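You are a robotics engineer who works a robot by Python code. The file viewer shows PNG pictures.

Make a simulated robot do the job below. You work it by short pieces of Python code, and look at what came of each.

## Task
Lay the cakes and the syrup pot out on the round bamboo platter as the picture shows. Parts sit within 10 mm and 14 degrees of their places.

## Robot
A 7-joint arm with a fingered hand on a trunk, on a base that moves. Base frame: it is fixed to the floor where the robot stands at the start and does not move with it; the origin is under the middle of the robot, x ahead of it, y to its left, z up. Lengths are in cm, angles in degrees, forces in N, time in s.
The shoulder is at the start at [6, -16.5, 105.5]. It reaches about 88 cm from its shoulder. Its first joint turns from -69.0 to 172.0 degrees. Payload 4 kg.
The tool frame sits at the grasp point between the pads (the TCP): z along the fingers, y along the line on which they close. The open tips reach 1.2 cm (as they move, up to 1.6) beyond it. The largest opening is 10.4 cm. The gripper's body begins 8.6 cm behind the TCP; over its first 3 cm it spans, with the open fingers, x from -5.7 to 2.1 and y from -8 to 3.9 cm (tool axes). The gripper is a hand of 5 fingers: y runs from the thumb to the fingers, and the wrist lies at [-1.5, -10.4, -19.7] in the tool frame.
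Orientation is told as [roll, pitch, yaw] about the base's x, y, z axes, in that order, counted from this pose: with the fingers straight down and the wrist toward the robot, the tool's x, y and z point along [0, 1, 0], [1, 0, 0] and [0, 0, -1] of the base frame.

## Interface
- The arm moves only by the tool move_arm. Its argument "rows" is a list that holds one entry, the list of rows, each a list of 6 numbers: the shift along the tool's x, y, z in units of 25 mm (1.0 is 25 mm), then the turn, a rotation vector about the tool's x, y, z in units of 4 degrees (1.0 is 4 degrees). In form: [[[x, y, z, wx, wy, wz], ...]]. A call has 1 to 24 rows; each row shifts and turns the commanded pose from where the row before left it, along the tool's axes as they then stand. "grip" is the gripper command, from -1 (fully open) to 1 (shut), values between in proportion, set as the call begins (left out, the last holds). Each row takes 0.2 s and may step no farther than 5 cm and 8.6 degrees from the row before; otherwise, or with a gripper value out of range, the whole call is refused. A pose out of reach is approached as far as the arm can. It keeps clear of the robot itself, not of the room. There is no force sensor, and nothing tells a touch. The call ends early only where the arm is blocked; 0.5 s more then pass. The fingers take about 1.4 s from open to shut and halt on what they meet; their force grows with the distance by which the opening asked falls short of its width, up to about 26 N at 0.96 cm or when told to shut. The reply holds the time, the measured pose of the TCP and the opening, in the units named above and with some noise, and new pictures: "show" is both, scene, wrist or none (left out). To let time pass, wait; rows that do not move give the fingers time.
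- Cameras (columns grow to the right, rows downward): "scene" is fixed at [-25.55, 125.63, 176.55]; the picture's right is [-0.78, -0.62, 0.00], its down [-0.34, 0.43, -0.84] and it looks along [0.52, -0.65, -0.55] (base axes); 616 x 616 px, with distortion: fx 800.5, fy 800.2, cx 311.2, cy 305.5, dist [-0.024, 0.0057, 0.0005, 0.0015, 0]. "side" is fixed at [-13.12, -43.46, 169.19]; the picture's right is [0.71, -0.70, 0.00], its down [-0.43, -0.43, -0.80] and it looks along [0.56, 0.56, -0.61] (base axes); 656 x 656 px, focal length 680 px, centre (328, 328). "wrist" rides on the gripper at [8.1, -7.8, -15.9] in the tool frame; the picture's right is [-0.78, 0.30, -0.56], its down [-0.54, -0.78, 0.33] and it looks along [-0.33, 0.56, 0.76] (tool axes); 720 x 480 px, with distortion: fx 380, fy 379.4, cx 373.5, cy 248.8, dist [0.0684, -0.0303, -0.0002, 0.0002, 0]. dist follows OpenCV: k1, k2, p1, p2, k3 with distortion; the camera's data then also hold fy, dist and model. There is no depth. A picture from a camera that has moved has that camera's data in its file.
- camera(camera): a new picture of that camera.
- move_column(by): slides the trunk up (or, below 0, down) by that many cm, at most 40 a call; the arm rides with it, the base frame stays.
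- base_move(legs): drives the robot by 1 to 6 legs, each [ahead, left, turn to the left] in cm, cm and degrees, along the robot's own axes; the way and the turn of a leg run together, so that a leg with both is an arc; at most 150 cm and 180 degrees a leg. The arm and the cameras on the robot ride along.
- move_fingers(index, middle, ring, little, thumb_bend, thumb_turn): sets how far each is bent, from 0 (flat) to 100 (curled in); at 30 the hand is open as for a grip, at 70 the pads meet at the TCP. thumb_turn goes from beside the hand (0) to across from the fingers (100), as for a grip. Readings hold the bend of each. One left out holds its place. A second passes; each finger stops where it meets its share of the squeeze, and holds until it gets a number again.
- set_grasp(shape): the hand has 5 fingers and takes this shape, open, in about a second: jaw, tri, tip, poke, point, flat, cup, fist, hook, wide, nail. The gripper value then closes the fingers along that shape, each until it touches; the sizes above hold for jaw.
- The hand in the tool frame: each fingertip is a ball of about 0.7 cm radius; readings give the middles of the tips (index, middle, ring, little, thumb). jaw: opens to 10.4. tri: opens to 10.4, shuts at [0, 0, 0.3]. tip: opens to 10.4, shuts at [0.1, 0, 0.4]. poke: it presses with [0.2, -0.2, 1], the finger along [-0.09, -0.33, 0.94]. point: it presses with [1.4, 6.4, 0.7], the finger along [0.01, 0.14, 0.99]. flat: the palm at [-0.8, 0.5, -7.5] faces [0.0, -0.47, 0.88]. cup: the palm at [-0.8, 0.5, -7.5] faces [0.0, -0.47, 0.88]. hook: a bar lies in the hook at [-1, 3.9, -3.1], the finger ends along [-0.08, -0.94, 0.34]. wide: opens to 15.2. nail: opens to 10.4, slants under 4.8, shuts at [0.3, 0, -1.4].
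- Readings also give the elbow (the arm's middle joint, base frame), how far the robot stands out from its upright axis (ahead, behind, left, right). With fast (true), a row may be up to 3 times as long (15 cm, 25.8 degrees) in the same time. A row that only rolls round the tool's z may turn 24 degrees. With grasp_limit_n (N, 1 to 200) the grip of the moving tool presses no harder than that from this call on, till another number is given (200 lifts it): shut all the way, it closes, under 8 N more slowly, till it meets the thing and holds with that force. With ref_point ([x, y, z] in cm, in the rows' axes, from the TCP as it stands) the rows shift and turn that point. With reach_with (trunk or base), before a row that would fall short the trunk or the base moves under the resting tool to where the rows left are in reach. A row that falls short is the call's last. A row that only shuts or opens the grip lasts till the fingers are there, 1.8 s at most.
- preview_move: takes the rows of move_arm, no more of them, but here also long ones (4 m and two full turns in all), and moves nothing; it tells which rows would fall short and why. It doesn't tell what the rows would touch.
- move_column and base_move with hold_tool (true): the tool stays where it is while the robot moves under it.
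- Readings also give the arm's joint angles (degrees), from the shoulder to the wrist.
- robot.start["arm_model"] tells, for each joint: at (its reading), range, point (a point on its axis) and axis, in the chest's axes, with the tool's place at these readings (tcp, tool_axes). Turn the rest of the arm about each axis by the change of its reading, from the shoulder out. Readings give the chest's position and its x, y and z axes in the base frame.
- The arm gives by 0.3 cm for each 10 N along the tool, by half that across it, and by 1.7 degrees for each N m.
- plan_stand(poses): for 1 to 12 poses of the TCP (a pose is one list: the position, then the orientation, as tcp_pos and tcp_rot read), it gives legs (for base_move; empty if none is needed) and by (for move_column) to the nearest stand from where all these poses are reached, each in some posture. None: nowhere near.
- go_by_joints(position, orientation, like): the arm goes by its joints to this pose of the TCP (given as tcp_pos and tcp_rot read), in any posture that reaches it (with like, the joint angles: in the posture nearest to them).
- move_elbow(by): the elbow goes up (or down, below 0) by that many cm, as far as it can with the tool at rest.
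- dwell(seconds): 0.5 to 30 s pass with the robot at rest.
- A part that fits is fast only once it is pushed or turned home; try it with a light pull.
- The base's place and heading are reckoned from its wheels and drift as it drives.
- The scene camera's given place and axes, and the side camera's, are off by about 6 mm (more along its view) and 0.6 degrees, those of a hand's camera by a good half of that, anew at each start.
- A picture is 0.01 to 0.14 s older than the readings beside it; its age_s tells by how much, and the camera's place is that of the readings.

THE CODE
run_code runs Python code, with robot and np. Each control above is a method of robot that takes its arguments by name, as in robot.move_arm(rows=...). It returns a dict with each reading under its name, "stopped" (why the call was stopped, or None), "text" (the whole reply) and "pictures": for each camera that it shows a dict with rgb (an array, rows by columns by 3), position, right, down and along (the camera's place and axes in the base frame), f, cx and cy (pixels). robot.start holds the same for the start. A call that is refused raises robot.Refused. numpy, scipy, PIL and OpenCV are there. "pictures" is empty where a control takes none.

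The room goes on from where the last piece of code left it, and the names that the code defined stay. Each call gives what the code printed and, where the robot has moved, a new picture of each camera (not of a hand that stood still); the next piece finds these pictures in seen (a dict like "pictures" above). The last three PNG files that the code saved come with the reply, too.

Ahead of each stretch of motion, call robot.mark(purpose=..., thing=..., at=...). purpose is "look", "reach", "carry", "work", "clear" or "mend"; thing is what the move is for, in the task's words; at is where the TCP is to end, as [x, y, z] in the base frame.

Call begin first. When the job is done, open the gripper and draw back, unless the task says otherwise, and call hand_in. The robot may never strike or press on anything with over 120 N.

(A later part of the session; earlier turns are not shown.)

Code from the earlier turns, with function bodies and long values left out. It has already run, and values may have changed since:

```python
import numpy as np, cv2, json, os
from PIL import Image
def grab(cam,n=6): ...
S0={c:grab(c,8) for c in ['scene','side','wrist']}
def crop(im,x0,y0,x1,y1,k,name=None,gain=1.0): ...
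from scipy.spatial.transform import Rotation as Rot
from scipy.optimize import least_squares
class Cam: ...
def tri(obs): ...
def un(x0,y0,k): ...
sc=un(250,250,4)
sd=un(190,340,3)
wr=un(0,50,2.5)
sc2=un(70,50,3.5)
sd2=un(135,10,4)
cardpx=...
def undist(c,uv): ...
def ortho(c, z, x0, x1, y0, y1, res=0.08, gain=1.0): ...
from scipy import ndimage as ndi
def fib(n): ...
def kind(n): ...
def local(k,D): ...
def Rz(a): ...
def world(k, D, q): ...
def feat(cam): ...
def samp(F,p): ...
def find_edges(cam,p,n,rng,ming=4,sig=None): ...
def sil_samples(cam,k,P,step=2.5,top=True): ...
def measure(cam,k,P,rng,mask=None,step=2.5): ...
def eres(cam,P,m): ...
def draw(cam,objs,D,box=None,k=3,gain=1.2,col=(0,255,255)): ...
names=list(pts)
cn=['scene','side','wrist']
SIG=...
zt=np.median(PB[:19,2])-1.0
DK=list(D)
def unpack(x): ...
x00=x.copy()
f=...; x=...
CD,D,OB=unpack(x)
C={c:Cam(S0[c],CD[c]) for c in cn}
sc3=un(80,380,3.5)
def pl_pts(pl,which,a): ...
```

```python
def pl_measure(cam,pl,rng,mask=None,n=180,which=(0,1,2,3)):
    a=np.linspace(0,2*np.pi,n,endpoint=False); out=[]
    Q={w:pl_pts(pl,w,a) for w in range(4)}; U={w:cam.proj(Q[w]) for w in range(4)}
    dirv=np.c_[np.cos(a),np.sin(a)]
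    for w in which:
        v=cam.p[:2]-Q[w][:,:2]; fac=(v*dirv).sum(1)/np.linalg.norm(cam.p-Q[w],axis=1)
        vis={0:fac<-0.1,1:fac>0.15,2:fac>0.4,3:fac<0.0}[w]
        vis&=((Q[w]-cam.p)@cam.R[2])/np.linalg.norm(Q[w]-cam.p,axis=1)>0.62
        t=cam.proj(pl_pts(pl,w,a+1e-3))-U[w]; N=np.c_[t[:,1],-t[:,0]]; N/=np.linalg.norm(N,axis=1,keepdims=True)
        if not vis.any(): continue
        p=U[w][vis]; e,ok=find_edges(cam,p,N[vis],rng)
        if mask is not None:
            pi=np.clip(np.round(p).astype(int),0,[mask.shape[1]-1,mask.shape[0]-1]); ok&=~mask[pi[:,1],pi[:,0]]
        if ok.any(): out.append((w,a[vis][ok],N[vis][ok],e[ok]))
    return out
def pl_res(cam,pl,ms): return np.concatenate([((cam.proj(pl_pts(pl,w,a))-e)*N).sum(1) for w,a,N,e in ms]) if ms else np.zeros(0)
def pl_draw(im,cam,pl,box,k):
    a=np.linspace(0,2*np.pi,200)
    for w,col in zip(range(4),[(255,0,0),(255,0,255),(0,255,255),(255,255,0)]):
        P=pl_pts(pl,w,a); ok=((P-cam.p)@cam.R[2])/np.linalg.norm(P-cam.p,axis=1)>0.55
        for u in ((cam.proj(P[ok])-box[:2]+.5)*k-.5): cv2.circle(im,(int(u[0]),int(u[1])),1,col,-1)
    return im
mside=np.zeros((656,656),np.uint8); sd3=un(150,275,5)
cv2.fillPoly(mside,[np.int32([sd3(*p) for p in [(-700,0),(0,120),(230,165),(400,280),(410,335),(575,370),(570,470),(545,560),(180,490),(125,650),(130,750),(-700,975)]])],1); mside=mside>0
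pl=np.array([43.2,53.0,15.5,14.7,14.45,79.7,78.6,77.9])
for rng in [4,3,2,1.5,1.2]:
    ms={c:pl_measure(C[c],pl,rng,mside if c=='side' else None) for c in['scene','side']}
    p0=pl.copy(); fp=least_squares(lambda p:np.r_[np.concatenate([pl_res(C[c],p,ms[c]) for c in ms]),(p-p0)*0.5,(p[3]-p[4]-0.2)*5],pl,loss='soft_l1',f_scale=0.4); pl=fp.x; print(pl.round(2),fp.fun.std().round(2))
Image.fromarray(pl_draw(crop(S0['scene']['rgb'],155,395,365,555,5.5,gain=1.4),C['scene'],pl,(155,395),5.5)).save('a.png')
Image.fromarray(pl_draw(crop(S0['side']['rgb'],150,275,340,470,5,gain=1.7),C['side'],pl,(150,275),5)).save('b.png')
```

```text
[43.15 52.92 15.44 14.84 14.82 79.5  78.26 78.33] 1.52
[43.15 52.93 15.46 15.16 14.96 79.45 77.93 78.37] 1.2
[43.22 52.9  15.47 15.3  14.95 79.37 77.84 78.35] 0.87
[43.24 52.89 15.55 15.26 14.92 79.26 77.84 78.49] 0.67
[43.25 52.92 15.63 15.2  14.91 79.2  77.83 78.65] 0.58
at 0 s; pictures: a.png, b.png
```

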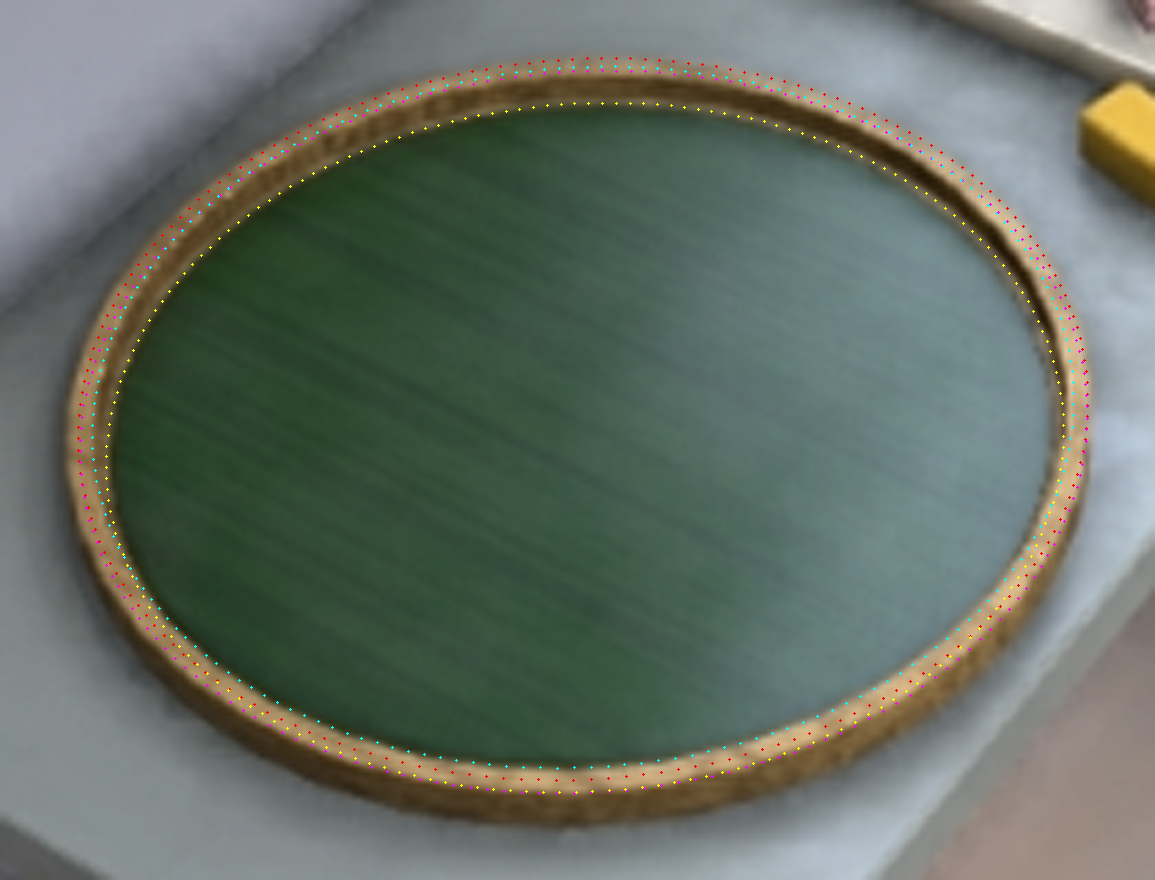

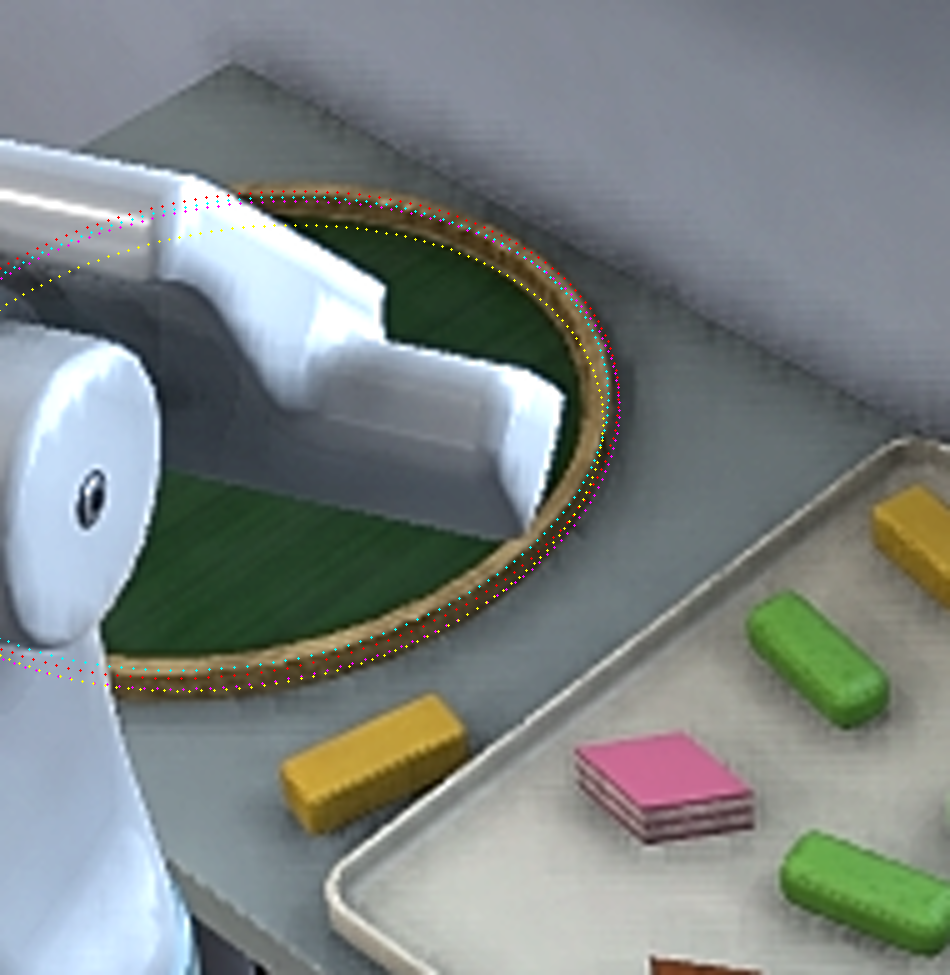

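```python
def wood(cam):
    if not hasattr(cam,'Wd'):
        F=feat(cam); cam.Wd=(F[...,0]-0.5*F[...,1]-0.5*F[...,2])
    return cam.Wd
def find_pol(img,p,n,rng,ming):
    t=np.arange(-rng-1,rng+1.01,0.25); q=p[:,None]+n[:,None]*t[None,:,None]; tg=np.c_[-n[:,1],n[:,0]][:,None]
    v=np.mean([ndi.map_coordinates(img,[(q+tg*s)[...,1],(q+tg*s)[...,0]],order=1,mode='nearest') for s in(-1.5,-.75,0,.75,1.5)],0)
    g=ndi.gaussian_filter1d(v[:,4:]-v[:,:-4],1.5,axis=1); t=t[2:-2]
    i=np.argmax(g,1); ar=np.arange(len(p)); ok=(i>0)&(i<len(t)-1)&(g[ar,i]>ming)
    i=np.clip(i,1,len(t)-2); a,b,c=g[ar,i-1],g[ar,i],g[ar,i+1]
    tt=t[i]+0.25*np.clip(0.5*(a-c)/np.minimum(a-2*b+c,-1e-6),-1,1)
    h,w_=img.shape[:2]; ok&=(p[:,0]>3)&(p[:,0]<w_-4)&(p[:,1]>3)&(p[:,1]<h-4)
    return p+n*tt[:,None],ok
def pl_measure(cam,pl,rng,mask=None,n=180,which=(0,1,2,3)):
    a=np.linspace(0,2*np.pi,n,endpoint=False); out=[]
    Q={w:pl_pts(pl,w,a) for w in range(4)}; U={w:cam.proj(Q[w]) for w in range(4)}
    dirv=np.c_[np.cos(a),np.sin(a)]
    for w in which:
        v=cam.p[:2]-Q[w][:,:2]; fac=(v*dirv).sum(1)/np.linalg.norm(cam.p-Q[w],axis=1)
        vis={0:fac<-0.05,1:fac>0.1,2:fac>0.25,3:fac<0.05}[w]
        vis&=((Q[w]-cam.p)@cam.R[2])/np.linalg.norm(Q[w]-cam.p,axis=1)>0.62
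        t=cam.proj(pl_pts(pl,w,a+1e-3))-U[w]; N=np.c_[t[:,1],-t[:,0]]; N/=np.linalg.norm(N,axis=1,keepdims=True)
        o=cam.proj(Q[w]+np.c_[dirv,0*a]*0.01)-U[w]; N*=np.sign((o*N).sum(1))[:,None]*(-1 if w<2 else 1)
        if not vis.any(): continue
        p=U[w][vis]; e,ok=find_pol(wood(cam),p,N[vis],rng,2.0)
        if mask is not None:
            pi=np.clip(np.round(p).astype(int),0,[mask.shape[1]-1,mask.shape[0]-1]); ok&=~mask[pi[:,1],pi[:,0]]
        if ok.any(): out.append((w,a[vis][ok],N[vis][ok],e[ok]))
    return out
pl=np.array([43.2,53.4,15.5,14.7,14.45,79.7,78.6,77.9])
for rng in [5,4,3,2.5,2.5]:
    ms={c:pl_measure(C[c],pl,rng,mside if c=='side' else None) for c in['scene','side']}
    p0=pl.copy(); fp=least_squares(lambda p:np.r_[np.concatenate([pl_res(C[c],p,ms[c]) for c in ms]),(p-p0)*0.5,(p[3]-p[4]-0.2)*5],pl,loss='soft_l1',f_scale=0.4); pl=fp.x; print(pl.round(2),fp.fun.std().round(2))
Image.fromarray(pl_draw(crop(S0['scene']['rgb'],155,395,365,555,5.5,gain=1.4),C['scene'],pl,(155,395),5.5)).save('a.png')
Image.fromarray(pl_draw(crop(S0['side']['rgb'],150,275,340,470,5,gain=1.7),C['side'],pl,(150,275),5)).save('b.png')
Image.fromarray(np.hstack([crop(S0['scene']['rgb'],430,50,616,200,4,gain=1.2),crop(S0['side']['rgb'],450,310,656,510,3,gain=1.5)])).save('c.png')
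```

```text
[42.96 53.39 15.71 14.99 14.59 79.6  78.47 78.03] 0.84
[42.96 53.4  15.72 14.98 14.59 79.59 78.47 78.03] 0.5
[42.96 53.41 15.73 14.98 14.59 79.58 78.47 78.03] 0.36
[42.97 53.41 15.74 14.97 14.59 79.58 78.47 78.04] 0.32
[42.97 53.41 15.74 14.97 14.59 79.58 78.47 78.04] 0.32
at 0 s; pictures: a.png, b.png, c.png
```

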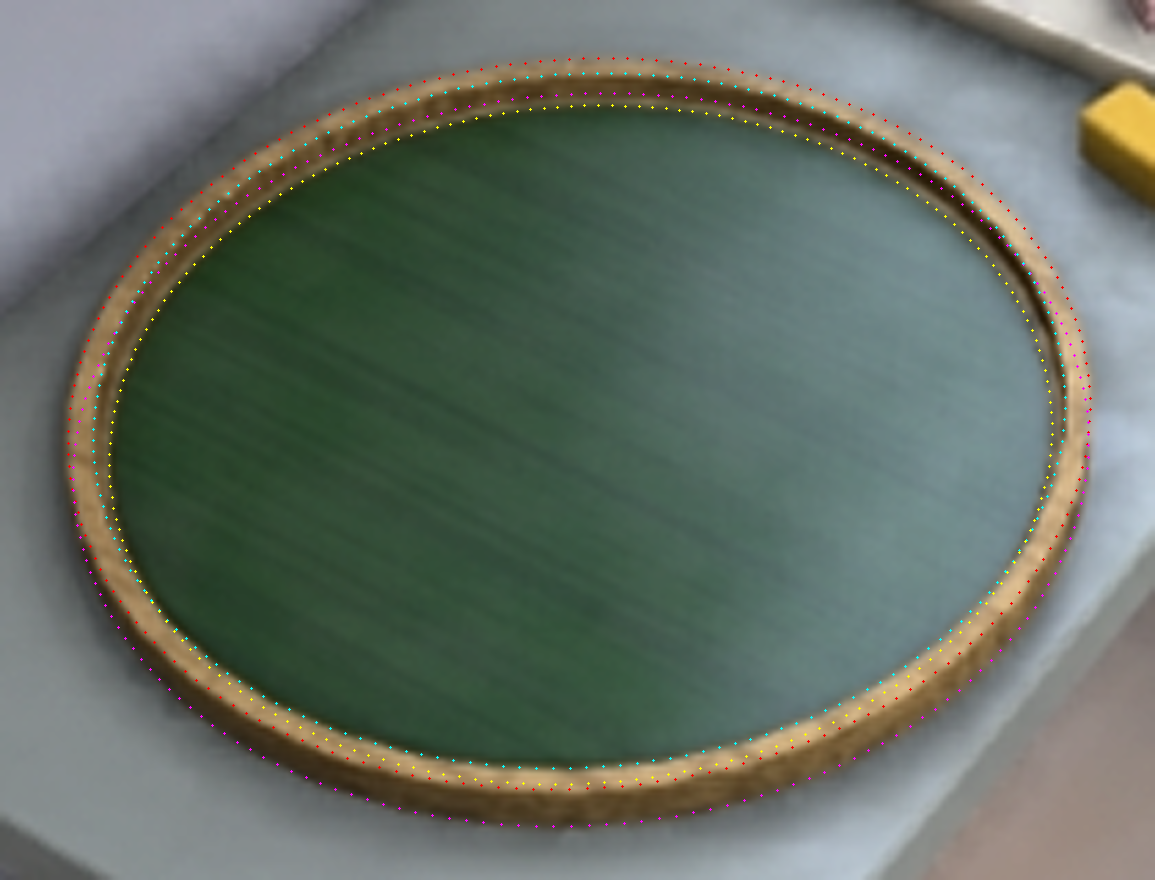

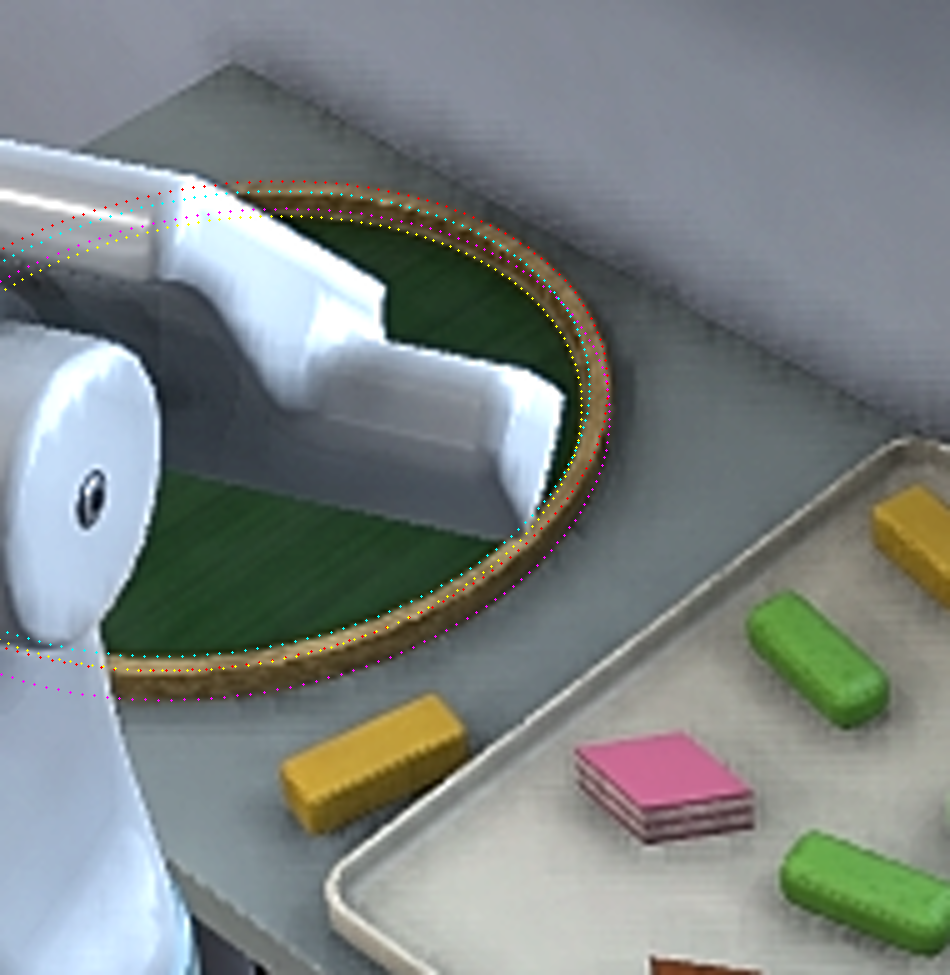

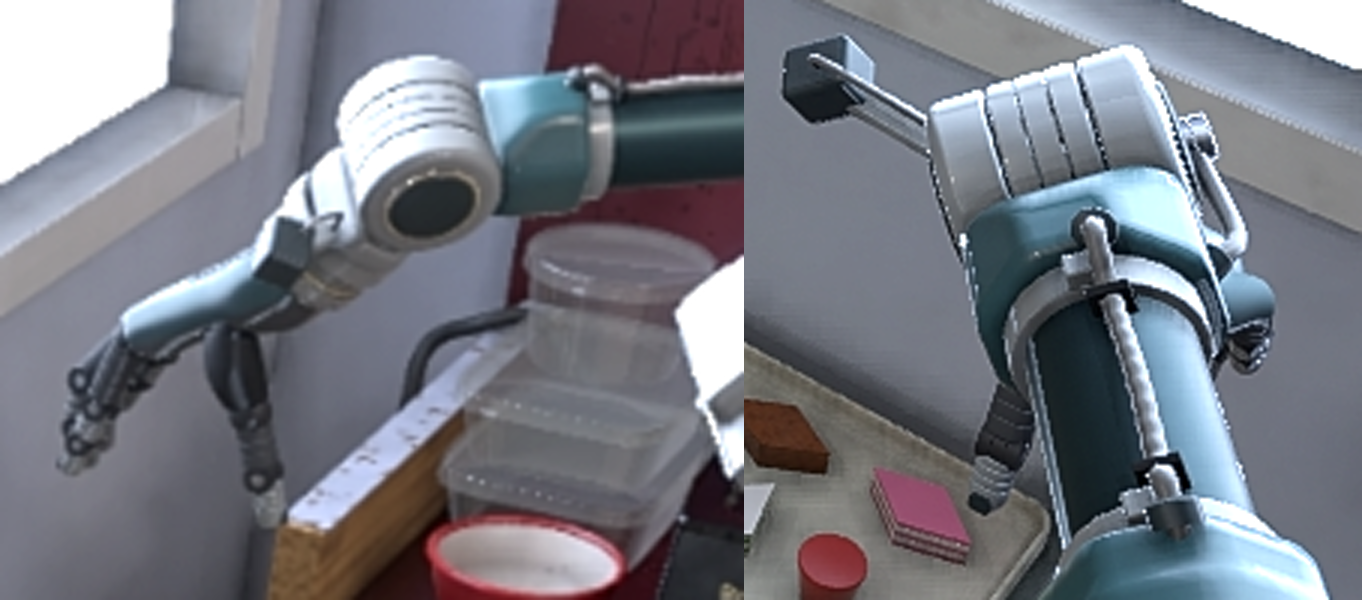

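```python
for i in range(4):
    r=robot.camera(camera='wrist'); print(r.keys() if i==0 else '', r.get('tcp_pos'),r.get('tcp_rot'),r['pictures']['wrist']['position'],r['pictures']['wrist']['right'])
print(r['text'])
print('gas',C['scene'].onz(np.array([[483,530.],[483,555]]),3),'base',C['scene'].onz(np.array([[530,522.],[468,600],[590,535],[500,600]]),25))
print('cabinet foot',C['side'].onz(np.array([[3,472.],[90,420]]),0), 'top',C['side'].onz(np.array([[0,217.],[66,183]]),88))
print('scene floor corner',C['scene'].onz(np.array([[280,615.],[460,615],[615,615],[400,480]]),0))
poses=[[60.7,-10.7,80,0,0,-30],[60.7,-10.7,80,0,0,20],[38,-12.7,80,0,0,30],[35.6,14.8,80,0,0,30],[35,33,80,0,0,-10],[42,65.4,80,0,0,5],[53,60,80,0,0,-55],[53,48,80,0,0,65],[32,58,80,0,0,65],[33,46,80,0,0,-55]]
print(robot.plan_stand(poses=poses))
print(robot.preview_move(rows=[[[0,0,4,0,0,0],[4,0,4,0,0,5]]]))
```

```text
dict_keys(['stopped', 'text', 'taken', 'pictures']) None None [ 39.72 -13.65 122.83] [ 0.2977 -0.7769  0.5548]
 None None [ 39.72 -13.65 122.83] [ 0.2977 -0.7769  0.5548]
 None None [ 39.72 -13.65 122.83] [ 0.2977 -0.7769  0.5548]
 None None [ 39.72 -13.65 122.83] [ 0.2977 -0.7769  0.5548]
taken
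gas [[ 31.68867122 -23.01874629   3.        ]
 [ 27.52469054 -15.29870519   3.        ]] base [[ 16.59681171 -13.61590127  25.        ]
 [ 17.42683631  15.71189266  25.        ]
 [  3.40111641 -18.83205392  25.        ]
 [ 11.84577909  11.30320553  25.        ]]
cabinet foot [[ 14.23741788 134.68775471   0.        ]
 [ 45.98684114 136.25758645   0.        ]] top [[ 35.12277606 123.92929167  88.        ]
 [ 56.41704748 130.39705171  88.        ]]
scene floor corner [[ 59.70835908  31.28650127   0.        ]
 [ 23.88383255   2.83766701   0.        ]
 [ -7.09370561 -21.57428528   0.        ]
 [ 61.7636934  -27.35008015   0.        ]]
{'stopped': None, 'text': 'legs: [[15.0, 30.0, 0.0], [0.0, 0.0, 60.0]]\nby: 20.0', 'legs': [[15.0, 30.0, 0.0], [0.0, 0.0, 60.0]], 'by': 20.0, 'pictures': {}}
{'stopped': None, 'text': 'every row is in reach\nfingertips at the last pose, as now bent (base frame): [[53.0, -13.0, 86.7], [52.5, -14.6, 86.6], [51.9, -16.2, 87.0], [51.2, -17.6, 88.9], [41.8, -9.6, 86.8]]', 'every row is in reach': '', 'fingertips at the last pose, as now bent (base frame)': [[53.0, -13.0, 86.7], [52.5, -14.6, 86.6], [51.9, -16.2, 87.0], [51.2, -17.6, 88.9], [41.8, -9.6, 86.8]], 'pictures': {}}
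at 0 s; pictures: scene, wrist, side
```

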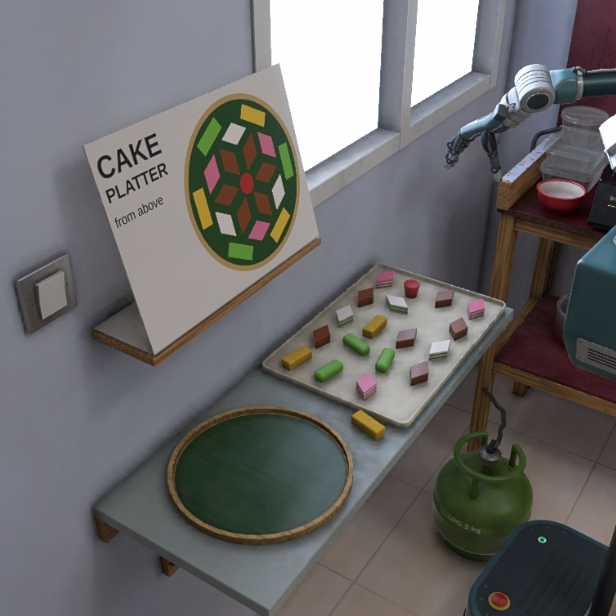

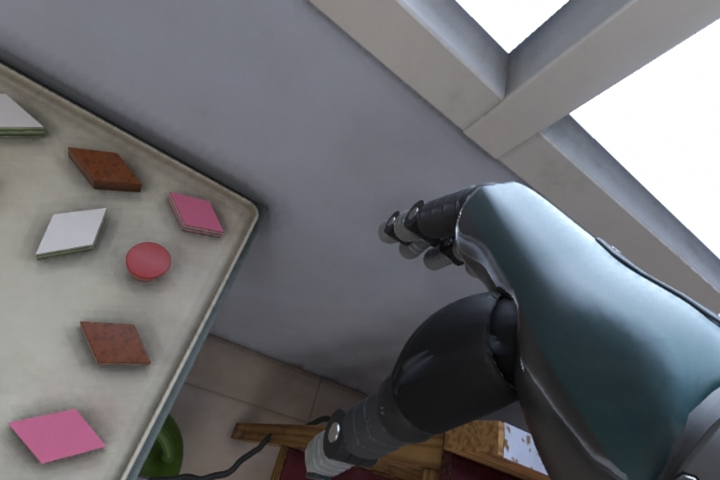

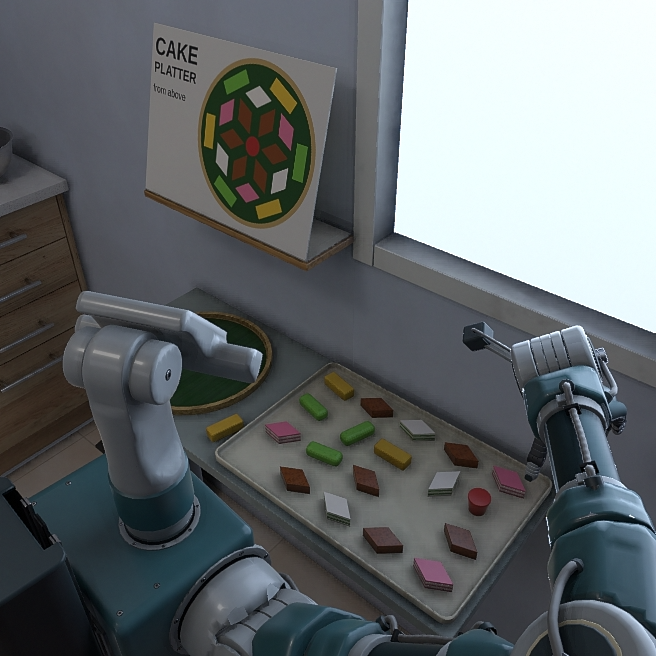

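```python
AM=robot.start['arm_model']; Q0=np.array(AM['at']); AP=np.array(AM['point']); AX=np.array(AM['axis']); AX/=np.linalg.norm(AX,axis=1,keepdims=True); RG=np.array(AM['range'])
T0=np.array(AM['tool_axes']).T; u_,_,v_=np.linalg.svd(T0); T0=u_@v_; P0=np.array(AM['tcp'])
RB=np.array([[0,1,0],[1,0,0],[0,0,-1.]]).T
def rpy2R(r): return Rot.from_euler('xyz',r,degrees=True).as_matrix()@RB
def R2rpy(R): return Rot.from_matrix(R@RB.T).as_euler('xyz',degrees=True)
def rodr(a,t):
    K=np.array([[0,-a[2],a[1]],[a[2],0,-a[0]],[-a[1],a[0],0]]); return np.eye(3)+np.sin(t)*K+(1-np.cos(t))*K@K
def fk(q):
    R=np.eye(3);t=np.zeros(3);ps=[];as_=[]
    for i in range(7):
        ps.append(R@AP[i]+t); as_.append(R@AX[i])
        Ri=rodr(AX[i],np.radians(q[i]-Q0[i])); t=R@(AP[i]-Ri@AP[i])+t; R=R@Ri
    return R@P0+t,R@T0,np.array(ps),np.array(as_)
MID=RG.mean(1); HR=(RG[:,1]-RG[:,0])/2
def ik(p,R,q,n=40,null=1.0):
    q=q.copy()
    for i in range(n):
        pp,RR,ps,ax=fk(q)
        e=np.r_[(p-pp)/30,Rot.from_matrix(R@RR.T).as_rotvec()]
        J=np.vstack([np.cross(ax,pp-ps).T/30,ax.T])
        Ji=J.T@np.linalg.inv(J@J.T+1e-3*np.eye(6))
        z=(q-MID)/HR; g=-null*0.3*z**5/np.maximum(1.05-np.abs(z),0.05)*(i<n-4)
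        dq=Ji@e+(np.eye(7)-np.linalg.pinv(J)@J)@np.clip(g,-.15,.15)
        dq*=min(1,0.35/max(np.abs(dq).max(),1e-9)); q=np.clip(q+np.degrees(dq),RG[:,0],RG[:,1])
    pp,RR,ps,ax=fk(q)
    return q,np.linalg.norm(p-pp),ps
def evalstand(bx,by,bh,cz,poses,show=False):
    Rb=Rz(bh); c=np.array([bx,by,cz]); out=[]
    for ps_ in poses:
        p=Rb.T@(np.array(ps_[:3])-c); R=Rb.T@rpy2R(ps_[3:])
        q,e,pj=ik(p,R,Q0,25); m=np.minimum(q-RG[:,0],RG[:,1]-q).min()
        out.append([e,m,abs(q[5]),q[3]])
        if show: print(ps_,q.round(0),round(e,2),(Rb@pj[3]+c).round(0))
    return np.array(out)
poses=[[60.7,-10.7,80,0,0,-37],[60.7,-10.7,80,0,0,23],[38,-12.7,80,0,0,35],[38,-12.7,80,0,0,-25],[35.6,14.8,80,0,0,35],[35.6,14.8,80,0,0,-25],[35,33,80,0,0,-10],[57.5,26,80,0,0,-7],[42,65.4,80,0,0,5],[53,60,80,0,0,-55],[53,48,80,0,0,65],[32,58,80,0,0,65],[33,46,80,0,0,-55],[43,61,80,0,0,-25],[43,61,80,0,0,35],[46,61,80,0,0,95]]
for bx,by,bh,cz in [(0,38,5,105),(-5,38,5,105),(-8,38,5,105),(-5,45,5,105),(-5,45,0,105),(0,42,5,115),(-5,42,5,95),(-5,35,25,105),(-8,45,15,105),(-3,45,-10,105)]:
    o=evalstand(bx,by,bh,cz,poses); print((bx,by,bh,cz),'err',o[:,0].round(0),'margin',o[:,1].round(0),'\n      j6',o[:,2].round(0),'j4',o[:,3].round(0))
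```

```text
(0, 38, 5, 105) err [ 0.  1.  0.  0.  0.  7.  5.  0. 31. 34.  7. 16. 15. 30. 22. 20.] margin [18.  0. 25. 28.  3.  0.  0.  7.  0.  0.  0.  0.  0.  0.  0.  0.] 
      j6 [39. 45. 90. 30. 24. 79. 83. 51. 83. 94. 24. 48. 96. 92. 60. 30.] j4 [ 82.  60.  93. 116. 141. 144. 144. 112. 118.  93. 101. 131. 129. 114. 118.  98.]
(-5, 38, 5, 105) err [ 0.  9.  0.  0.  0.  0.  0.  0. 32. 36. 11. 15. 16. 31. 23. 23.] margin [ 4.  0. 33. 34. 11.  0.  0.  3.  0.  0.  0.  0.  0.  0.  0.  0.] 
      j6 [40. 48. 82. 33. 30. 70. 76. 46. 79. 92. 27. 41. 97. 89. 54. 33.] j4 [ 68.  45.  86. 110. 133. 144. 142. 101. 111.  86.  90. 123. 122. 107. 110.  89.]
(-8, 38, 5, 105) err [ 2. 14.  0.  0.  0.  0.  0.  0. 32. 37. 14. 15. 17. 31. 23. 25.] margin [ 0.  0. 37. 39. 16.  5.  1.  1.  0.  0.  0.  0.  0.  0.  0.  0.] 
      j6 [38. 52. 78. 36. 38. 67. 73. 43. 76. 91. 29. 37. 97. 87. 51. 36.] j4 [ 59.  36.  81. 105. 128. 139. 137.  94. 107.  82.  84. 119. 118. 103. 106.  84.]
(-5, 45, 5, 105) err [ 2. 20.  0.  0.  0.  0.  2.  0. 24. 29.  5.  7. 11. 23. 14. 16.] margin [ 0.  0. 31. 37. 19.  4.  0.  7.  0.  0.  0.  0.  0.  0.  0.  0.] 
      j6 [36. 63. 84. 29. 76. 64. 74. 41. 76. 91. 27. 37. 98. 88. 50. 35.] j4 [ 54.  20.  68.  96. 125. 140. 144. 101. 115.  89.  93. 128. 128. 111. 114.  91.]
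(-5, 45, 0, 105) err [ 6. 22.  0.  0.  0.  0.  0.  0. 28. 33. 10. 10. 13. 27. 18. 20.] margin [ 0.  0. 36. 43. 21.  6.  1.  5.  0.  0.  0.  0.  0.  0.  0.  0.] 
      j6 [36. 62. 79. 33. 69. 64. 73. 39. 77. 91. 29. 36. 98. 88. 50. 35.] j4 [ 51.  22.  67.  96. 123. 138. 143.  98. 116.  90.  90. 127. 127. 112. 114.  91.]
(0, 42, 5, 115) err [ 2. 15.  0.  0.  0.  0.  8.  4. 34. 34. 11. 20. 20. 32. 25. 22.] margin [ 0.  0. 12. 39. 15.  2.  0.  0.  0.  0.  0.  0.  0.  0.  0.  0.] 
      j6 [23. 41. 45. 16. 12. 71. 81. 43. 82. 86.  2. 46. 96. 88. 57.  8.] j4 [ 69.  48.  78. 103. 129. 142. 144. 107. 122.  96. 100. 133. 132. 118. 121. 100.]
(-5, 42, 5, 95) err [ 0.  8.  0.  0.  0.  0.  1.  0. 23. 30.  2.  6.  9. 23. 13. 15.] margin [13.  0. 21. 34. 15.  2.  0.  8.  0.  0.  0.  0.  0.  0.  0.  0.] 
      j6 [ 49.  67.  94.  50.  80.  70.  64.  47.  80. 100.  42.  39.  95.  90.  58.  46.] j4 [ 61.  28.  76. 102. 129. 142. 144. 101. 109.  84.  91. 125. 124. 106. 110.  88.]
(-5, 35, 25, 105) err [ 0.  0.  0.  0.  0.  7.  5.  0. 20. 24.  0.  4.  7. 19.  9.  9.] margin [48. 37. 15. 13.  4.  0.  0. 19.  0.  0.  0.  0.  0.  0.  0.  0.] 
      j6 [50. 49. 68. 24. 16. 74. 80. 53. 78. 92. 26. 44. 97. 89. 55. 31.] j4 [ 81.  59.  92. 115. 140. 144. 144. 112. 105.  78. 100. 126. 122. 101. 110.  90.]
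(-8, 45, 15, 105) err [ 0.  4.  0.  0.  0.  0.  1.  0. 17. 23.  4.  1.  4. 16.  6.  9.] margin [47. 20. 23. 31. 22.  6.  0. 13.  0.  0.  0.  0.  0.  0.  0.  0.] 
      j6 [64. 78. 92. 28. 32. 58. 72. 42. 73. 89. 29. 31. 95. 86. 47. 36.] j4 [ 49.  22.  63.  93. 122. 138. 144. 100. 109.  82.  92. 128. 127. 106. 111.  88.]
(-3, 45, -10, 105) err [ 9. 23.  0.  0.  0.  0.  0.  3. 34. 39. 17. 17. 18. 33. 25. 26.] margin [ 0.  0. 10. 48. 21.  7.  1.  0.  0.  0.  0.  0.  0.  0.  0.  0.] 
      j6 [35. 58. 57. 51. 26. 59. 72. 43. 80. 92. 29. 38. 97. 91. 53. 34.] j4 [ 51.  28.  68.  96. 123. 137. 141.  96. 122.  98.  92. 128. 129. 118. 117.  95.]
at 0 s; pictures: none, as the robot has not moved
```

```python
SH=AP[1].copy(); WR=AP[5].copy(); WT=T0.T@(WR-P0)
def rodv(a,t):
    K=np.array([[0,-a[2],a[1]],[a[2],0,-a[0]],[-a[1],a[0],0]]); t=np.asarray(t)[...,None,None]; return np.eye(3)+np.sin(t)*K+(1-np.cos(t))*(K@K)
def pk1(a,p,q):
    p=p-(p@a)[...,None]*a; q=q-(q@a)[...,None]*a
    return np.arctan2(np.cross(p,q)@a,(p*q).sum(-1))
def euler3(R,a1,a2,a3,sg):
    q=R@a3; c=a1@a2; al=(c*(a2@a3)-q@a1)/(c*c-1); be=(c*(q@a1)-a2@a3)/(c*c-1); n=np.cross(a1,a2)
    g=np.sqrt(np.maximum(1-al**2-be**2-2*al*be*c,0)/(n@n))
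    z=al[...,None]*a1+be[...,None]*a2+sg*g[...,None]*n
    t2=pk1(a2,np.broadcast_to(a3,z.shape),z); t1=pk1(a1,z,q)
    R3=np.swapaxes(rodv(a1,t1)@rodv(a2,t2),-1,-2)@R; v=np.cross(a3,[0.3,0.5,0.8])
    return t1,t2,pk1(a3,np.broadcast_to(v,z.shape),R3@v)
T4=np.radians(np.linspace(8,150,300)-Q0[3]); W4=(rodv(AX[3],T4)@(WR-AP[3]))+AP[3]; D4=np.linalg.norm(W4-SH,axis=1)
PHI=np.radians(np.arange(-180,180,3))
def ikall(p,R,sb,wb):
    w=p+R@WT-SH; d=np.linalg.norm(w)
    if d>D4.max() or d<D4.min(): return None
    t4=np.interp(d,D4[::-1],T4[::-1]); R4=rodr(AX[3],t4); w4=R4@(WR-AP[3])+AP[3]-SH
    def frame(a,b):
        a=a/np.linalg.norm(a); b=b-(b@a)*a; b/=np.linalg.norm(b); return np.c_[a,b,np.cross(a,b)]
    Rs=rodv(w/d,PHI)@(frame(w,np.array([0,0,-1.]))@frame(w4,AP[3]-SH).T)
    t1,t2,t3=euler3(Rs,AX[0],AX[1],AX[2],sb)
    Rw=np.swapaxes(Rs@R4,-1,-2)@(R@T0.T)
    t5,t6,t7=euler3(Rw,AX[4],AX[5],AX[6],wb)
    q=np.degrees(np.stack([t1,t2,t3,0*t1+t4,t5,t6,t7],-1))+Q0
    q=(q-MID+180)%360-180+MID
    return q,np.minimum(q-RG[:,0],RG[:,1]-q).min(1),Rs@(AP[3]-SH)+SH
for sb in(1,-1):
    for wb in(1,-1):
        q,m,el=ikall(P0,T0,sb,wb); i=np.argmin(np.linalg.norm(el-AP[3],axis=1)); j=np.argmax(m)
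        print(sb,wb,q[i].round(0),'best',q[j].round(0),m[j].round(0),np.degrees(PHI[j]).round(0),el[j].round(0),np.linalg.norm(fk(q[j])[0]-P0).round(2))
def best(bx,by,bh,cz,poses,sb,wb,show=False):
    Rb=Rz(bh); c=np.array([bx,by,cz]); out=[]
    for ps_ in poses:
        o=ikall(Rb.T@(np.array(ps_[:3])-c),Rb.T@rpy2R(ps_[3:]),sb,wb)
        if o is None: out.append(-99); continue
        q,m,el=o; m=np.minimum(m,np.abs(q[:,5])-5); m=np.minimum(m,np.abs(q[:,1]-90)-5); m=np.minimum(m,(el[:,2]+cz-88)*3); m=np.minimum(m,q[:,3]-20)
        j=np.argmax(m); out.append(m[j])
        if show: print(ps_,q[j].round(0),m[j].round(0),'swivel',np.degrees(PHI[j]).round(0),'n ok',(m>3).sum()*3,(Rb@el[j]+c).round(0))
    return np.array(out)
res={}
for sb in(1,-1):
    for wb in(1,-1):
        L=[]
        for bx in(-10,-5,0):
            for by in(30,36,42,48):
                for bh in(0,15,30,45,60):
                    for cz in(95,105,115,125):
                        o=best(bx,by,bh,cz,poses[:15],sb,wb); L.append((round(o.min(),1),round(o.mean(),1),bx,by,bh,cz))
        L.sort(reverse=True); res[sb,wb]=L; print(sb,wb,[tuple(map(float,l)) for l in L[:5]])
```

```text
1 1 [ 173.   49. -152.  117.  108.  -57.   47.] best [ 143.   64. -112.  117.   93.  -80.   51.] 27.0 -93.0 [ 16. -46.  13.] 0.01
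1 -1 [ 173.   49. -152.  117.  -72.   57. -133.] best [ 143.   64. -112.  117.  -87.   80. -129.] 27.0 -93.0 [ 16. -46.  13.] 0.01
-1 1 [ -7. 131.  28. 117. 108. -57.  47.] best [-28. 118.  56. 117.  96. -75.  51.] 27.0 -99.0 [ 15. -45.  15.] 0.0
-1 -1 [  -7.  131.   28.  117.  -72.   57. -133.] best [ -28.  118.   56.  117.  -84.   75. -129.] 27.0 -99.0 [ 15. -45.  15.] 0.01
1 1 [(7.7, 27.0, 0.0, 36.0, 30.0, 125.0), (7.1, 24.5, -5.0, 30.0, 60.0, 125.0), (6.9, 28.4, -5.0, 36.0, 30.0, 125.0), (6.3, 25.7, 0.0, 30.0, 45.0, 125.0), (5.7, 26.2, 0.0, 36.0, 15.0, 125.0)]
1 -1 [(4.2, 21.6, -10.0, 36.0, 15.0, 105.0), (4.0, 21.4, -10.0, 36.0, 15.0, 95.0), (4.0, 21.1, -10.0, 36.0, 30.0, 115.0), (2.6, 20.1, -5.0, 36.0, 15.0, 115.0), (2.5, 21.5, -10.0, 30.0, 45.0, 115.0)]
-1 1 [(-9.5, 7.4, -10.0, 30.0, 60.0, 115.0), (-12.5, 5.7, -5.0, 36.0, 45.0, 115.0), (-14.0, 0.3, 0.0, 36.0, 60.0, 125.0), (-14.4, 7.0, -10.0, 30.0, 45.0, 105.0), (-17.8, -2.5, 0.0, 30.0, 60.0, 125.0)]
-1 -1 [(-9.5, 7.2, -10.0, 30.0, 60.0, 115.0), (-12.5, 5.1, -5.0, 36.0, 45.0, 115.0), (-14.0, -1.8, 0.0, 36.0, 60.0, 125.0), (-14.4, 6.6, -10.0, 30.0, 45.0, 105.0), (-17.8, -4.3, 0.0, 30.0, 60.0, 125.0)]
at 0 s; pictures: none, as the robot has not moved
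```

```python
for st in [(0,36,30,125),(-5,36,30,125),(-3,38,20,125)]:
    print(st); best(*st,poses,1,1,True)
L=[]
for bx in(-8,-4,0,3):
    for by in(30,34,38,42):
        for bh in(10,20,30,40,50):
            for cz in(115,122,129,136):
                o=best(bx,by,bh,cz,poses[:15],1,1); L.append((round(np.sort(o)[:4].mean(),1),round(o.min(),1),round(o.mean(),1),bx,by,bh,cz))
L.sort(reverse=True)
for l in L[:12]: print(tuple(map(float,l)))
```

```text
(0, 36, 30, 125)
[60.7, -10.7, 80, 0, 0, -37] [ 47.  21. 102.  74. -26. -56. -43.] 44.0 swivel 60.0 n ok 264 [ 40.  24. 104.]
[60.7, -10.7, 80, 0, 0, 23] [-19.  56.  34.  49.  91. -55. -60.] 29.0 swivel -66.0 n ok 249 [ 24.  -2. 108.]
[38, -12.7, 80, 0, 0, 35] [-34.  26.  76.  77.  75. -84. -78.] 31.0 swivel -45.0 n ok 189 [  7.   3. 100.]
[38, -12.7, 80, 0, 0, -25] [-37.  12.  70. 100.  42. -59.  -7.] 29.0 swivel -48.0 n ok 252 [ 1.  8. 98.]
[35.6, 14.8, 80, 0, 0, 35] [-46.   7.  44. 125.  57. -62. -40.] 19.0 swivel -57.0 n ok 156 [ -4.   9. 101.]
[35.6, 14.8, 80, 0, 0, -25] [-56.  27.  16. 135.  -7. -67.  74.] 9.0 swivel -75.0 n ok 99 [  0.  -1. 107.]
[35, 33, 80, 0, 0, -10] [  69.   51. -135.  135.   11.  -95.  150.] 9.0 swivel -111.0 n ok 144 [ 44.  13. 116.]
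[57.5, 26, 80, 0, 0, -7] [ -7.  48.  -9. 108.  13. -69.  63.] 36.0 swivel -63.0 n ok 189 [ 25.   3. 102.]
[42, 65.4, 80, 0, 0, 5] [  71.   11. -112.   90.   36.  -83.  122.] 32.0 swivel -96.0 n ok 156 [ 43.  36. 114.]
[53, 60, 80, 0, 0, -55] [  76.    5. -116.   59.   70.  -90.  148.] 24.0 swivel -108.0 n ok 153 [ 42.  40. 116.]
[53, 48, 80, 0, 0, 65] [ 20.  44. -37.  98.  49. -52.  -4.] 41.0 swivel -60.0 n ok 165 [ 33.  11. 102.]
[32, 58, 80, 0, 0, 65] [  71.   32. -120.  118.   12.  -55.   85.] 26.0 swivel -99.0 n ok 156 [ 45.  25. 114.]
[33, 46, 80, 0, 0, -55] [  88.    6. -139.  112.   78.  -82. -164.] 8.0 swivel -123.0 n ok 39 [ 44.  40. 122.]
[43, 61, 80, 0, 0, -25] [  77.    8. -119.   87.   55.  -90.  147.] 25.0 swivel -105.0 n ok 156 [ 43.  39. 116.]
[43, 61, 80, 0, 0, 35] [  64.   30. -104.  103.   21.  -66.   92.] 41.0 swivel -90.0 n ok 159 [ 44.  25. 112.]
[46, 61, 80, 0, 0, 95] [ 41.  33. -61.  87.  65. -51. -25.] 46.0 swivel -63.0 n ok 150 [ 39.  20. 103.]
(-5, 36, 30, 125)
[60.7, -10.7, 80, 0, 0, -37] [ 40.  25.  89.  62. -25. -54. -25.] 42.0 swivel 45.0 n ok 258 [ 33.  21. 102.]
[60.7, -10.7, 80, 0, 0, 23] [  54.   73. -134.   28. -145.  -45.  -96.] 8.0 swivel -168.0 n ok 258 [ 31.   1. 117.]
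[38, -12.7, 80, 0, 0, 35] [-31.  32.  71.  71.  75. -81. -76.] 34.0 swivel -45.0 n ok 249 [  6.   1. 101.]
[38, -12.7, 80, 0, 0, -25] [ 34.  19. 115.  96.  -4. -82. -71.] 32.0 swivel 48.0 n ok 267 [29. 22. 99.]
[35.6, 14.8, 80, 0, 0, 35] [-41.  15.  42. 120.  56. -62. -35.] 24.0 swivel -54.0 n ok 231 [-4.  6. 99.]
[35.6, 14.8, 80, 0, 0, -25] [-52.  42.  13. 130.  -1. -70.  84.] 14.0 swivel -81.0 n ok 150 [  4.  -4. 108.]
[35, 33, 80, 0, 0, -10] [  72.   56. -132.  131.   13.  -87.  142.] 13.0 swivel -114.0 n ok 147 [ 38.  11. 118.]
[57.5, 26, 80, 0, 0, -7] [  1.  45.  -9.  98.  15. -67.  55.] 39.0 swivel -57.0 n ok 219 [ 22.   5. 101.]
[42, 65.4, 80, 0, 0, 5] [  71.   14. -109.   85.   35.  -78.  115.] 37.0 swivel -96.0 n ok 153 [ 39.  35. 114.]
[53, 60, 80, 0, 0, -55] [  74.    3. -114.   46.   69.  -87.  137.] 26.0 swivel -108.0 n ok 159 [ 36.  41. 115.]
[53, 48, 80, 0, 0, 65] [ 27.  42. -38.  87.  56. -51. -13.] 43.0 swivel -60.0 n ok 177 [ 31.  13. 103.]
[32, 58, 80, 0, 0, 65] [  70.   36. -115.  112.   18.  -47.   76.] 32.0 swivel -99.0 n ok 156 [ 40.  22. 115.]
[33, 46, 80, 0, 0, -55] [  -5.  -16.  -16.  108.  -56. -106.   84.] 7.0 swivel 21.0 n ok 12 [ 2. 33. 92.]
[43, 61, 80, 0, 0, -25] [  76.   11. -117.   81.   53.  -86.  140.] 29.0 swivel -105.0 n ok 156 [ 39.  37. 116.]
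[43, 61, 80, 0, 0, 35] [ 61.  32. -97.  96.  24. -61.  82.] 48.0 swivel -87.0 n ok 156 [ 39.  24. 111.]
[46, 61, 80, 0, 0, 95] [ 44.  31. -60.  77.  73. -52. -35.] 47.0 swivel -63.0 n ok 165 [ 35.  22. 104.]
(-3, 38, 20, 125)
[60.7, -10.7, 80, 0, 0, -37] [ 57.  18. 100.  62. -38. -46. -41.] 41.0 swivel 72.0 n ok 279 [ 37.  22. 108.]
[60.7, -10.7, 80, 0, 0, 23] [ 40.  68. -73.  28. 153. -44. -78.] 8.0 swivel -117.0 n ok 255 [ 28.  -1. 115.]
[38, -12.7, 80, 0, 0, 35] [-28.  38.  57.  71.  80. -77. -75.] 38.0 swivel -51.0 n ok 264 [  5.  -0. 102.]
[38, -12.7, 80, 0, 0, -25] [ 45.  16. 113.  96. -11. -81. -80.] 34.0 swivel 60.0 n ok 276 [ 33.  22. 102.]
[35.6, 14.8, 80, 0, 0, 35] [-41.  26.  31. 120.  57. -57. -31.] 24.0 swivel -60.0 n ok 231 [ -4.   4. 101.]
[35.6, 14.8, 80, 0, 0, -25] [-41.  71. -11. 130.   0. -70. 108.] 14.0 swivel -105.0 n ok 132 [ 13.  -7. 115.]
[35, 33, 80, 0, 0, -10] [  73.   48. -133.  130.   12.  -87.  139.] 14.0 swivel -111.0 n ok 147 [ 37.   9. 117.]
[57.5, 26, 80, 0, 0, -7] [ 12.  46. -26.  98.  16. -67.  57.] 39.0 swivel -60.0 n ok 183 [ 23.   5. 102.]
[42, 65.4, 80, 0, 0, 5] [ 60.   8. -98.  84.  24. -84. 104.] 31.0 swivel -78.0 n ok 153 [ 37.  32. 108.]
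[53, 60, 80, 0, 0, -55] [ 64.  -4. -93.  45.  44. -96. 131.] 19.0 swivel -81.0 n ok 141 [ 35.  39. 110.]
[53, 48, 80, 0, 0, 65] [ 36.  38. -53.  87.  57. -49. -11.] 44.0 swivel -63.0 n ok 159 [ 31.  12. 103.]
[32, 58, 80, 0, 0, 65] [  67.   29. -113.  112.   19.  -49.   69.] 32.0 swivel -93.0 n ok 159 [ 39.  20. 112.]
[33, 46, 80, 0, 0, -55] [  -8.  -15.  -27.  107.  -56. -106.   84.] 8.0 swivel 21.0 n ok 15 [ 2. 33. 92.]
[43, 61, 80, 0, 0, -25] [  73.    3. -114.   81.   49.  -89.  137.] 26.0 swivel -99.0 n ok 150 [ 38.  36. 115.]
[43, 61, 80, 0, 0, 35] [ 54.  24. -90.  96.  20. -64.  72.] 47.0 swivel -75.0 n ok 159 [ 37.  22. 107.]
[46, 61, 80, 0, 0, 95] [ 48.  23. -67.  77.  73. -52. -35.] 46.0 swivel -63.0 n ok 159 [ 35.  22. 104.]
(16.9, 11.8, 30.4, 3.0, 30.0, 50.0, 136.0)
(15.8, 10.8, 31.2, 3.0, 34.0, 40.0, 136.0)
(15.8, 7.8, 30.3, 0.0, 34.0, 30.0, 129.0)
(15.1, 11.1, 27.7, 3.0, 38.0, 30.0, 129.0)
(15.0, 9.5, 30.8, 3.0, 34.0, 30.0, 136.0)
(14.9, 9.9, 29.1, 3.0, 38.0, 20.0, 129.0)
(14.9, 7.5, 29.5, -4.0, 30.0, 50.0, 129.0)
(14.8, 6.5, 30.8, 3.0, 30.0, 40.0, 136.0)
(14.6, 9.4, 29.3, 3.0, 34.0, 30.0, 129.0)
(14.6, 9.3, 28.4, 0.0, 34.0, 40.0, 129.0)
(14.1, 10.5, 29.3, 0.0, 38.0, 20.0, 129.0)
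(14.1, 6.8, 29.8, 0.0, 30.0, 40.0, 129.0)
at 0 s; pictures: none, as the robot has not moved
```

```python
SY=5.15; SCALE=0.0454
def slots(pl):
    S={'Pot':np.array([pl[0],pl[1],pl[6],0.])}
    def at(r,th,yaw): return np.array([pl[0]+r*SCALE*np.cos(np.radians(th+SY)),pl[1]+r*SCALE*np.sin(np.radians(th+SY)),pl[6],yaw+SY])
    for th in range(30,360,60): S[f'B@{th}']=at(125.3,th,th)
    for th in range(0,360,60): S[f"{'W' if th%120==0 else 'P'}@{th}"]=at(198.6,th,th+90)
    for th in range(30,360,60): S[f"{'G' if th%120==30 else 'Y'}@{th}"]=at(265.6,th,th+90)
    return S
SL=slots(pl)
def wrapy(a,lo=-45): return (a-lo)%180+lo
PP=[]
for n,q in OB.items():
    k=kind(n)
    ys=[-10] if k=='Pot' else ([wrapy(q[3]+60)] if q[0]>57 else [wrapy(q[3]+60),wrapy(q[3]-60)]) if k in 'BWP' else [min([wrapy(q[3]),wrapy(q[3]+90)],key=abs)]
    PP+=[[*q[:2].round(1),80,0,0,round(y)] for y in ys if y<100]
for n,q in SL.items():
    k=n[0] if n!='Pot' else n
    ys=[20] if k=='Pot' else [wrapy(q[3]+60),wrapy(q[3]-60)] if k in 'BWP' else [y for y in[wrapy(q[3]),wrapy(q[3]+90)] if -10<y<70]
    PP+=[[*q[:2].round(1),80,0,0,round(y)] for y in ys]
PP=[[float(v) for v in p] for p in PP]; print(len(PP))
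def rate(bx,by,bh,cz,show=False):
    Rb=Rz(bh); c=np.array([bx,by,cz]); out=[]; sel=(PHI>=np.radians(-75))&(PHI<=np.radians(-30))
    for ps_ in PP:
        o=ikall(Rb.T@(np.array(ps_[:3])-c),Rb.T@rpy2R(ps_[3:]),1,1)
        if o is None: out.append([-50,-50,0]); continue
        q,m,el=o; m=np.minimum(m,np.abs(q[:,5])-5); m=np.minimum(m,q[:,3]-15)
        q,m,el=q[sel],m[sel],el[sel]@Rb.T+c
        j=np.argmax(m); out.append([m[j],np.median(m),el[:,0].max()])
        if show and np.median(m)<25: print(ps_,q[j].round(0),m[j].round(0),np.median(m).round(0),el[j].round(0))
    return np.array(out)
L=[]
for bx in(-10,-6,-2):
    for by in(34,38,42):
        for bh in(0,5,15,25):
            for cz in(105,113,121,129):
                o=rate(bx,by,bh,cz); L.append((round(np.sort(o[:,1])[:6].mean(),1),round(o[:,0].min(),1),round(o[:,1].mean(),1),round(o[:,2].max(),1),bx,by,bh,cz))
L.sort(reverse=True)
for l in L[:12]: print(tuple(map(float,l)))
print('heading<=5')
for l in [l for l in L if l[6]<=5][:8]: print(tuple(map(float,l)))
rate(*L[0][4:],True);
```

```text
57
(19.4, 15.9, 37.7, 31.0, -10.0, 34.0, 25.0, 129.0)
(17.4, 14.1, 36.8, 32.5, -6.0, 38.0, 15.0, 129.0)
(15.7, 12.6, 35.5, 33.7, -2.0, 42.0, 5.0, 129.0)
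(15.4, 14.9, 35.8, 32.6, -6.0, 34.0, 15.0, 129.0)
(15.4, 12.5, 36.3, 34.6, -6.0, 34.0, 25.0, 129.0)
(15.1, 11.9, 36.1, 34.5, -6.0, 38.0, 25.0, 129.0)
(15.0, 13.9, 34.7, 32.5, -2.0, 42.0, 0.0, 129.0)
(13.7, 12.3, 34.6, 30.2, -6.0, 38.0, 5.0, 129.0)
(13.7, 7.9, 35.3, 28.9, -10.0, 34.0, 15.0, 129.0)
(13.6, 5.8, 37.4, 31.0, -10.0, 38.0, 25.0, 129.0)
(13.5, 10.7, 35.2, 36.2, -2.0, 38.0, 15.0, 129.0)
(13.4, 12.9, 34.7, 33.8, -2.0, 38.0, 5.0, 129.0)
heading<=5
(15.7, 12.6, 35.5, 33.7, -2.0, 42.0, 5.0, 129.0)
(15.0, 13.9, 34.7, 32.5, -2.0, 42.0, 0.0, 129.0)
(13.7, 12.3, 34.6, 30.2, -6.0, 38.0, 5.0, 129.0)
(13.4, 12.9, 34.7, 33.8, -2.0, 38.0, 5.0, 129.0)
(12.1, 11.3, 33.2, 28.3, -10.0, 38.0, 5.0, 121.0)
(10.4, 8.4, 33.3, 32.5, -2.0, 38.0, 0.0, 129.0)
(10.4, 8.4, 33.0, 30.6, -6.0, 42.0, 0.0, 121.0)
(9.1, 7.4, 32.8, 31.9, -6.0, 38.0, 5.0, 121.0)
[60.7, -10.7, 80.0, 0.0, 0.0, -37.0] [ 23.  56. -23.  39.  39. -39.  45.] 24.0 24.0 [ 22.   1. 112.]
[52.8, -3.4, 80.0, 0.0, 0.0, 48.0] [ 10.  58.  -7.  40. 106. -58. -82.] 25.0 25.0 [ 19.  -2. 112.]
[42.5, 59.1, 80.0, 0.0, 0.0, -25.0] [ 57.   6. -90.  63.  27. -88. 117.] 27.0 23.0 [ 29.  32. 110.]
[38.3, 50.1, 80.0, 0.0, 0.0, -25.0] [ 52.  22. -90.  88.  23. -95. 124.] 20.0 16.0 [ 30.  23. 109.]
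[43.5, 47.7, 80.0, 0.0, 0.0, -25.0] [ 51.  26. -85.  84.  22. -90. 116.] 25.0 22.0 [ 30.  20. 109.]
[37.8, 60.8, 80.0, 0.0, 0.0, -25.0] [ 56.   4. -93.  67.  28. -92. 123.] 23.0 19.0 [ 28.  34. 110.]
[34.0, 52.6, 80.0, 0.0, 0.0, -25.0] [ 53.  17. -95.  89.  25. -99. 130.] 16.0 12.0 [ 29.  25. 109.]
at 0 s; pictures: none, as the robot has not moved
```

```python
robot.mark(purpose='reach',thing='first brown cake',at=[45.7,-12.0,80.2])
r=robot.set_grasp(shape='tip'); print(r['text']); LAST=r
S1={c:grab(c,4) for c in ['scene','side','wrist']}
Image.fromarray(np.hstack([crop(S1['scene']['rgb'],435,90,535,190,7,gain=1.2),crop(S1['side']['rgb'],510,390,610,490,7,gain=1.6)])).save('a.png')
crop(S1['wrist']['rgb'],280,150,620,480,3,'b.png',1.4);
```

```text
clock: 0.9
tcp_pos: [47.47, -21.73, 106.89]
tcp_rot: [0.1, 0.1, 0.0]
opening: 10.3
shape: tip
bend: [31.0, 90.0, 93.0, 92.0, 30.0, 97.0]
fingertips: [[0.12, 5.82, 0.25], [-0.88, -0.35, -4.27], [-2.53, -0.66, -5.17], [-3.73, -0.82, -5.67], [0.03, -5.91, 0.15]]
joint angles: [-8.0, 130.8, 28.5, 116.7, 107.1, -57.8, 47.0]
elbow: [10.79, -41.69, 127.99]
trunk travel left (down, up): [-55.0, 36.0]
robot x, y, heading: [-0.05, 0.29, -0.2]
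stands out: [54.2, 24.0, 24.0, 50.1]
chest position: [0.08, -0.29, 105.47]
chest axes: [[1.0, 0.0, -0.0014], [0.0, 1.0, 0.003], [0.0014, -0.003, 1.0]]
at 1 s; pictures: scene, wrist, side, a.png, b.png
```

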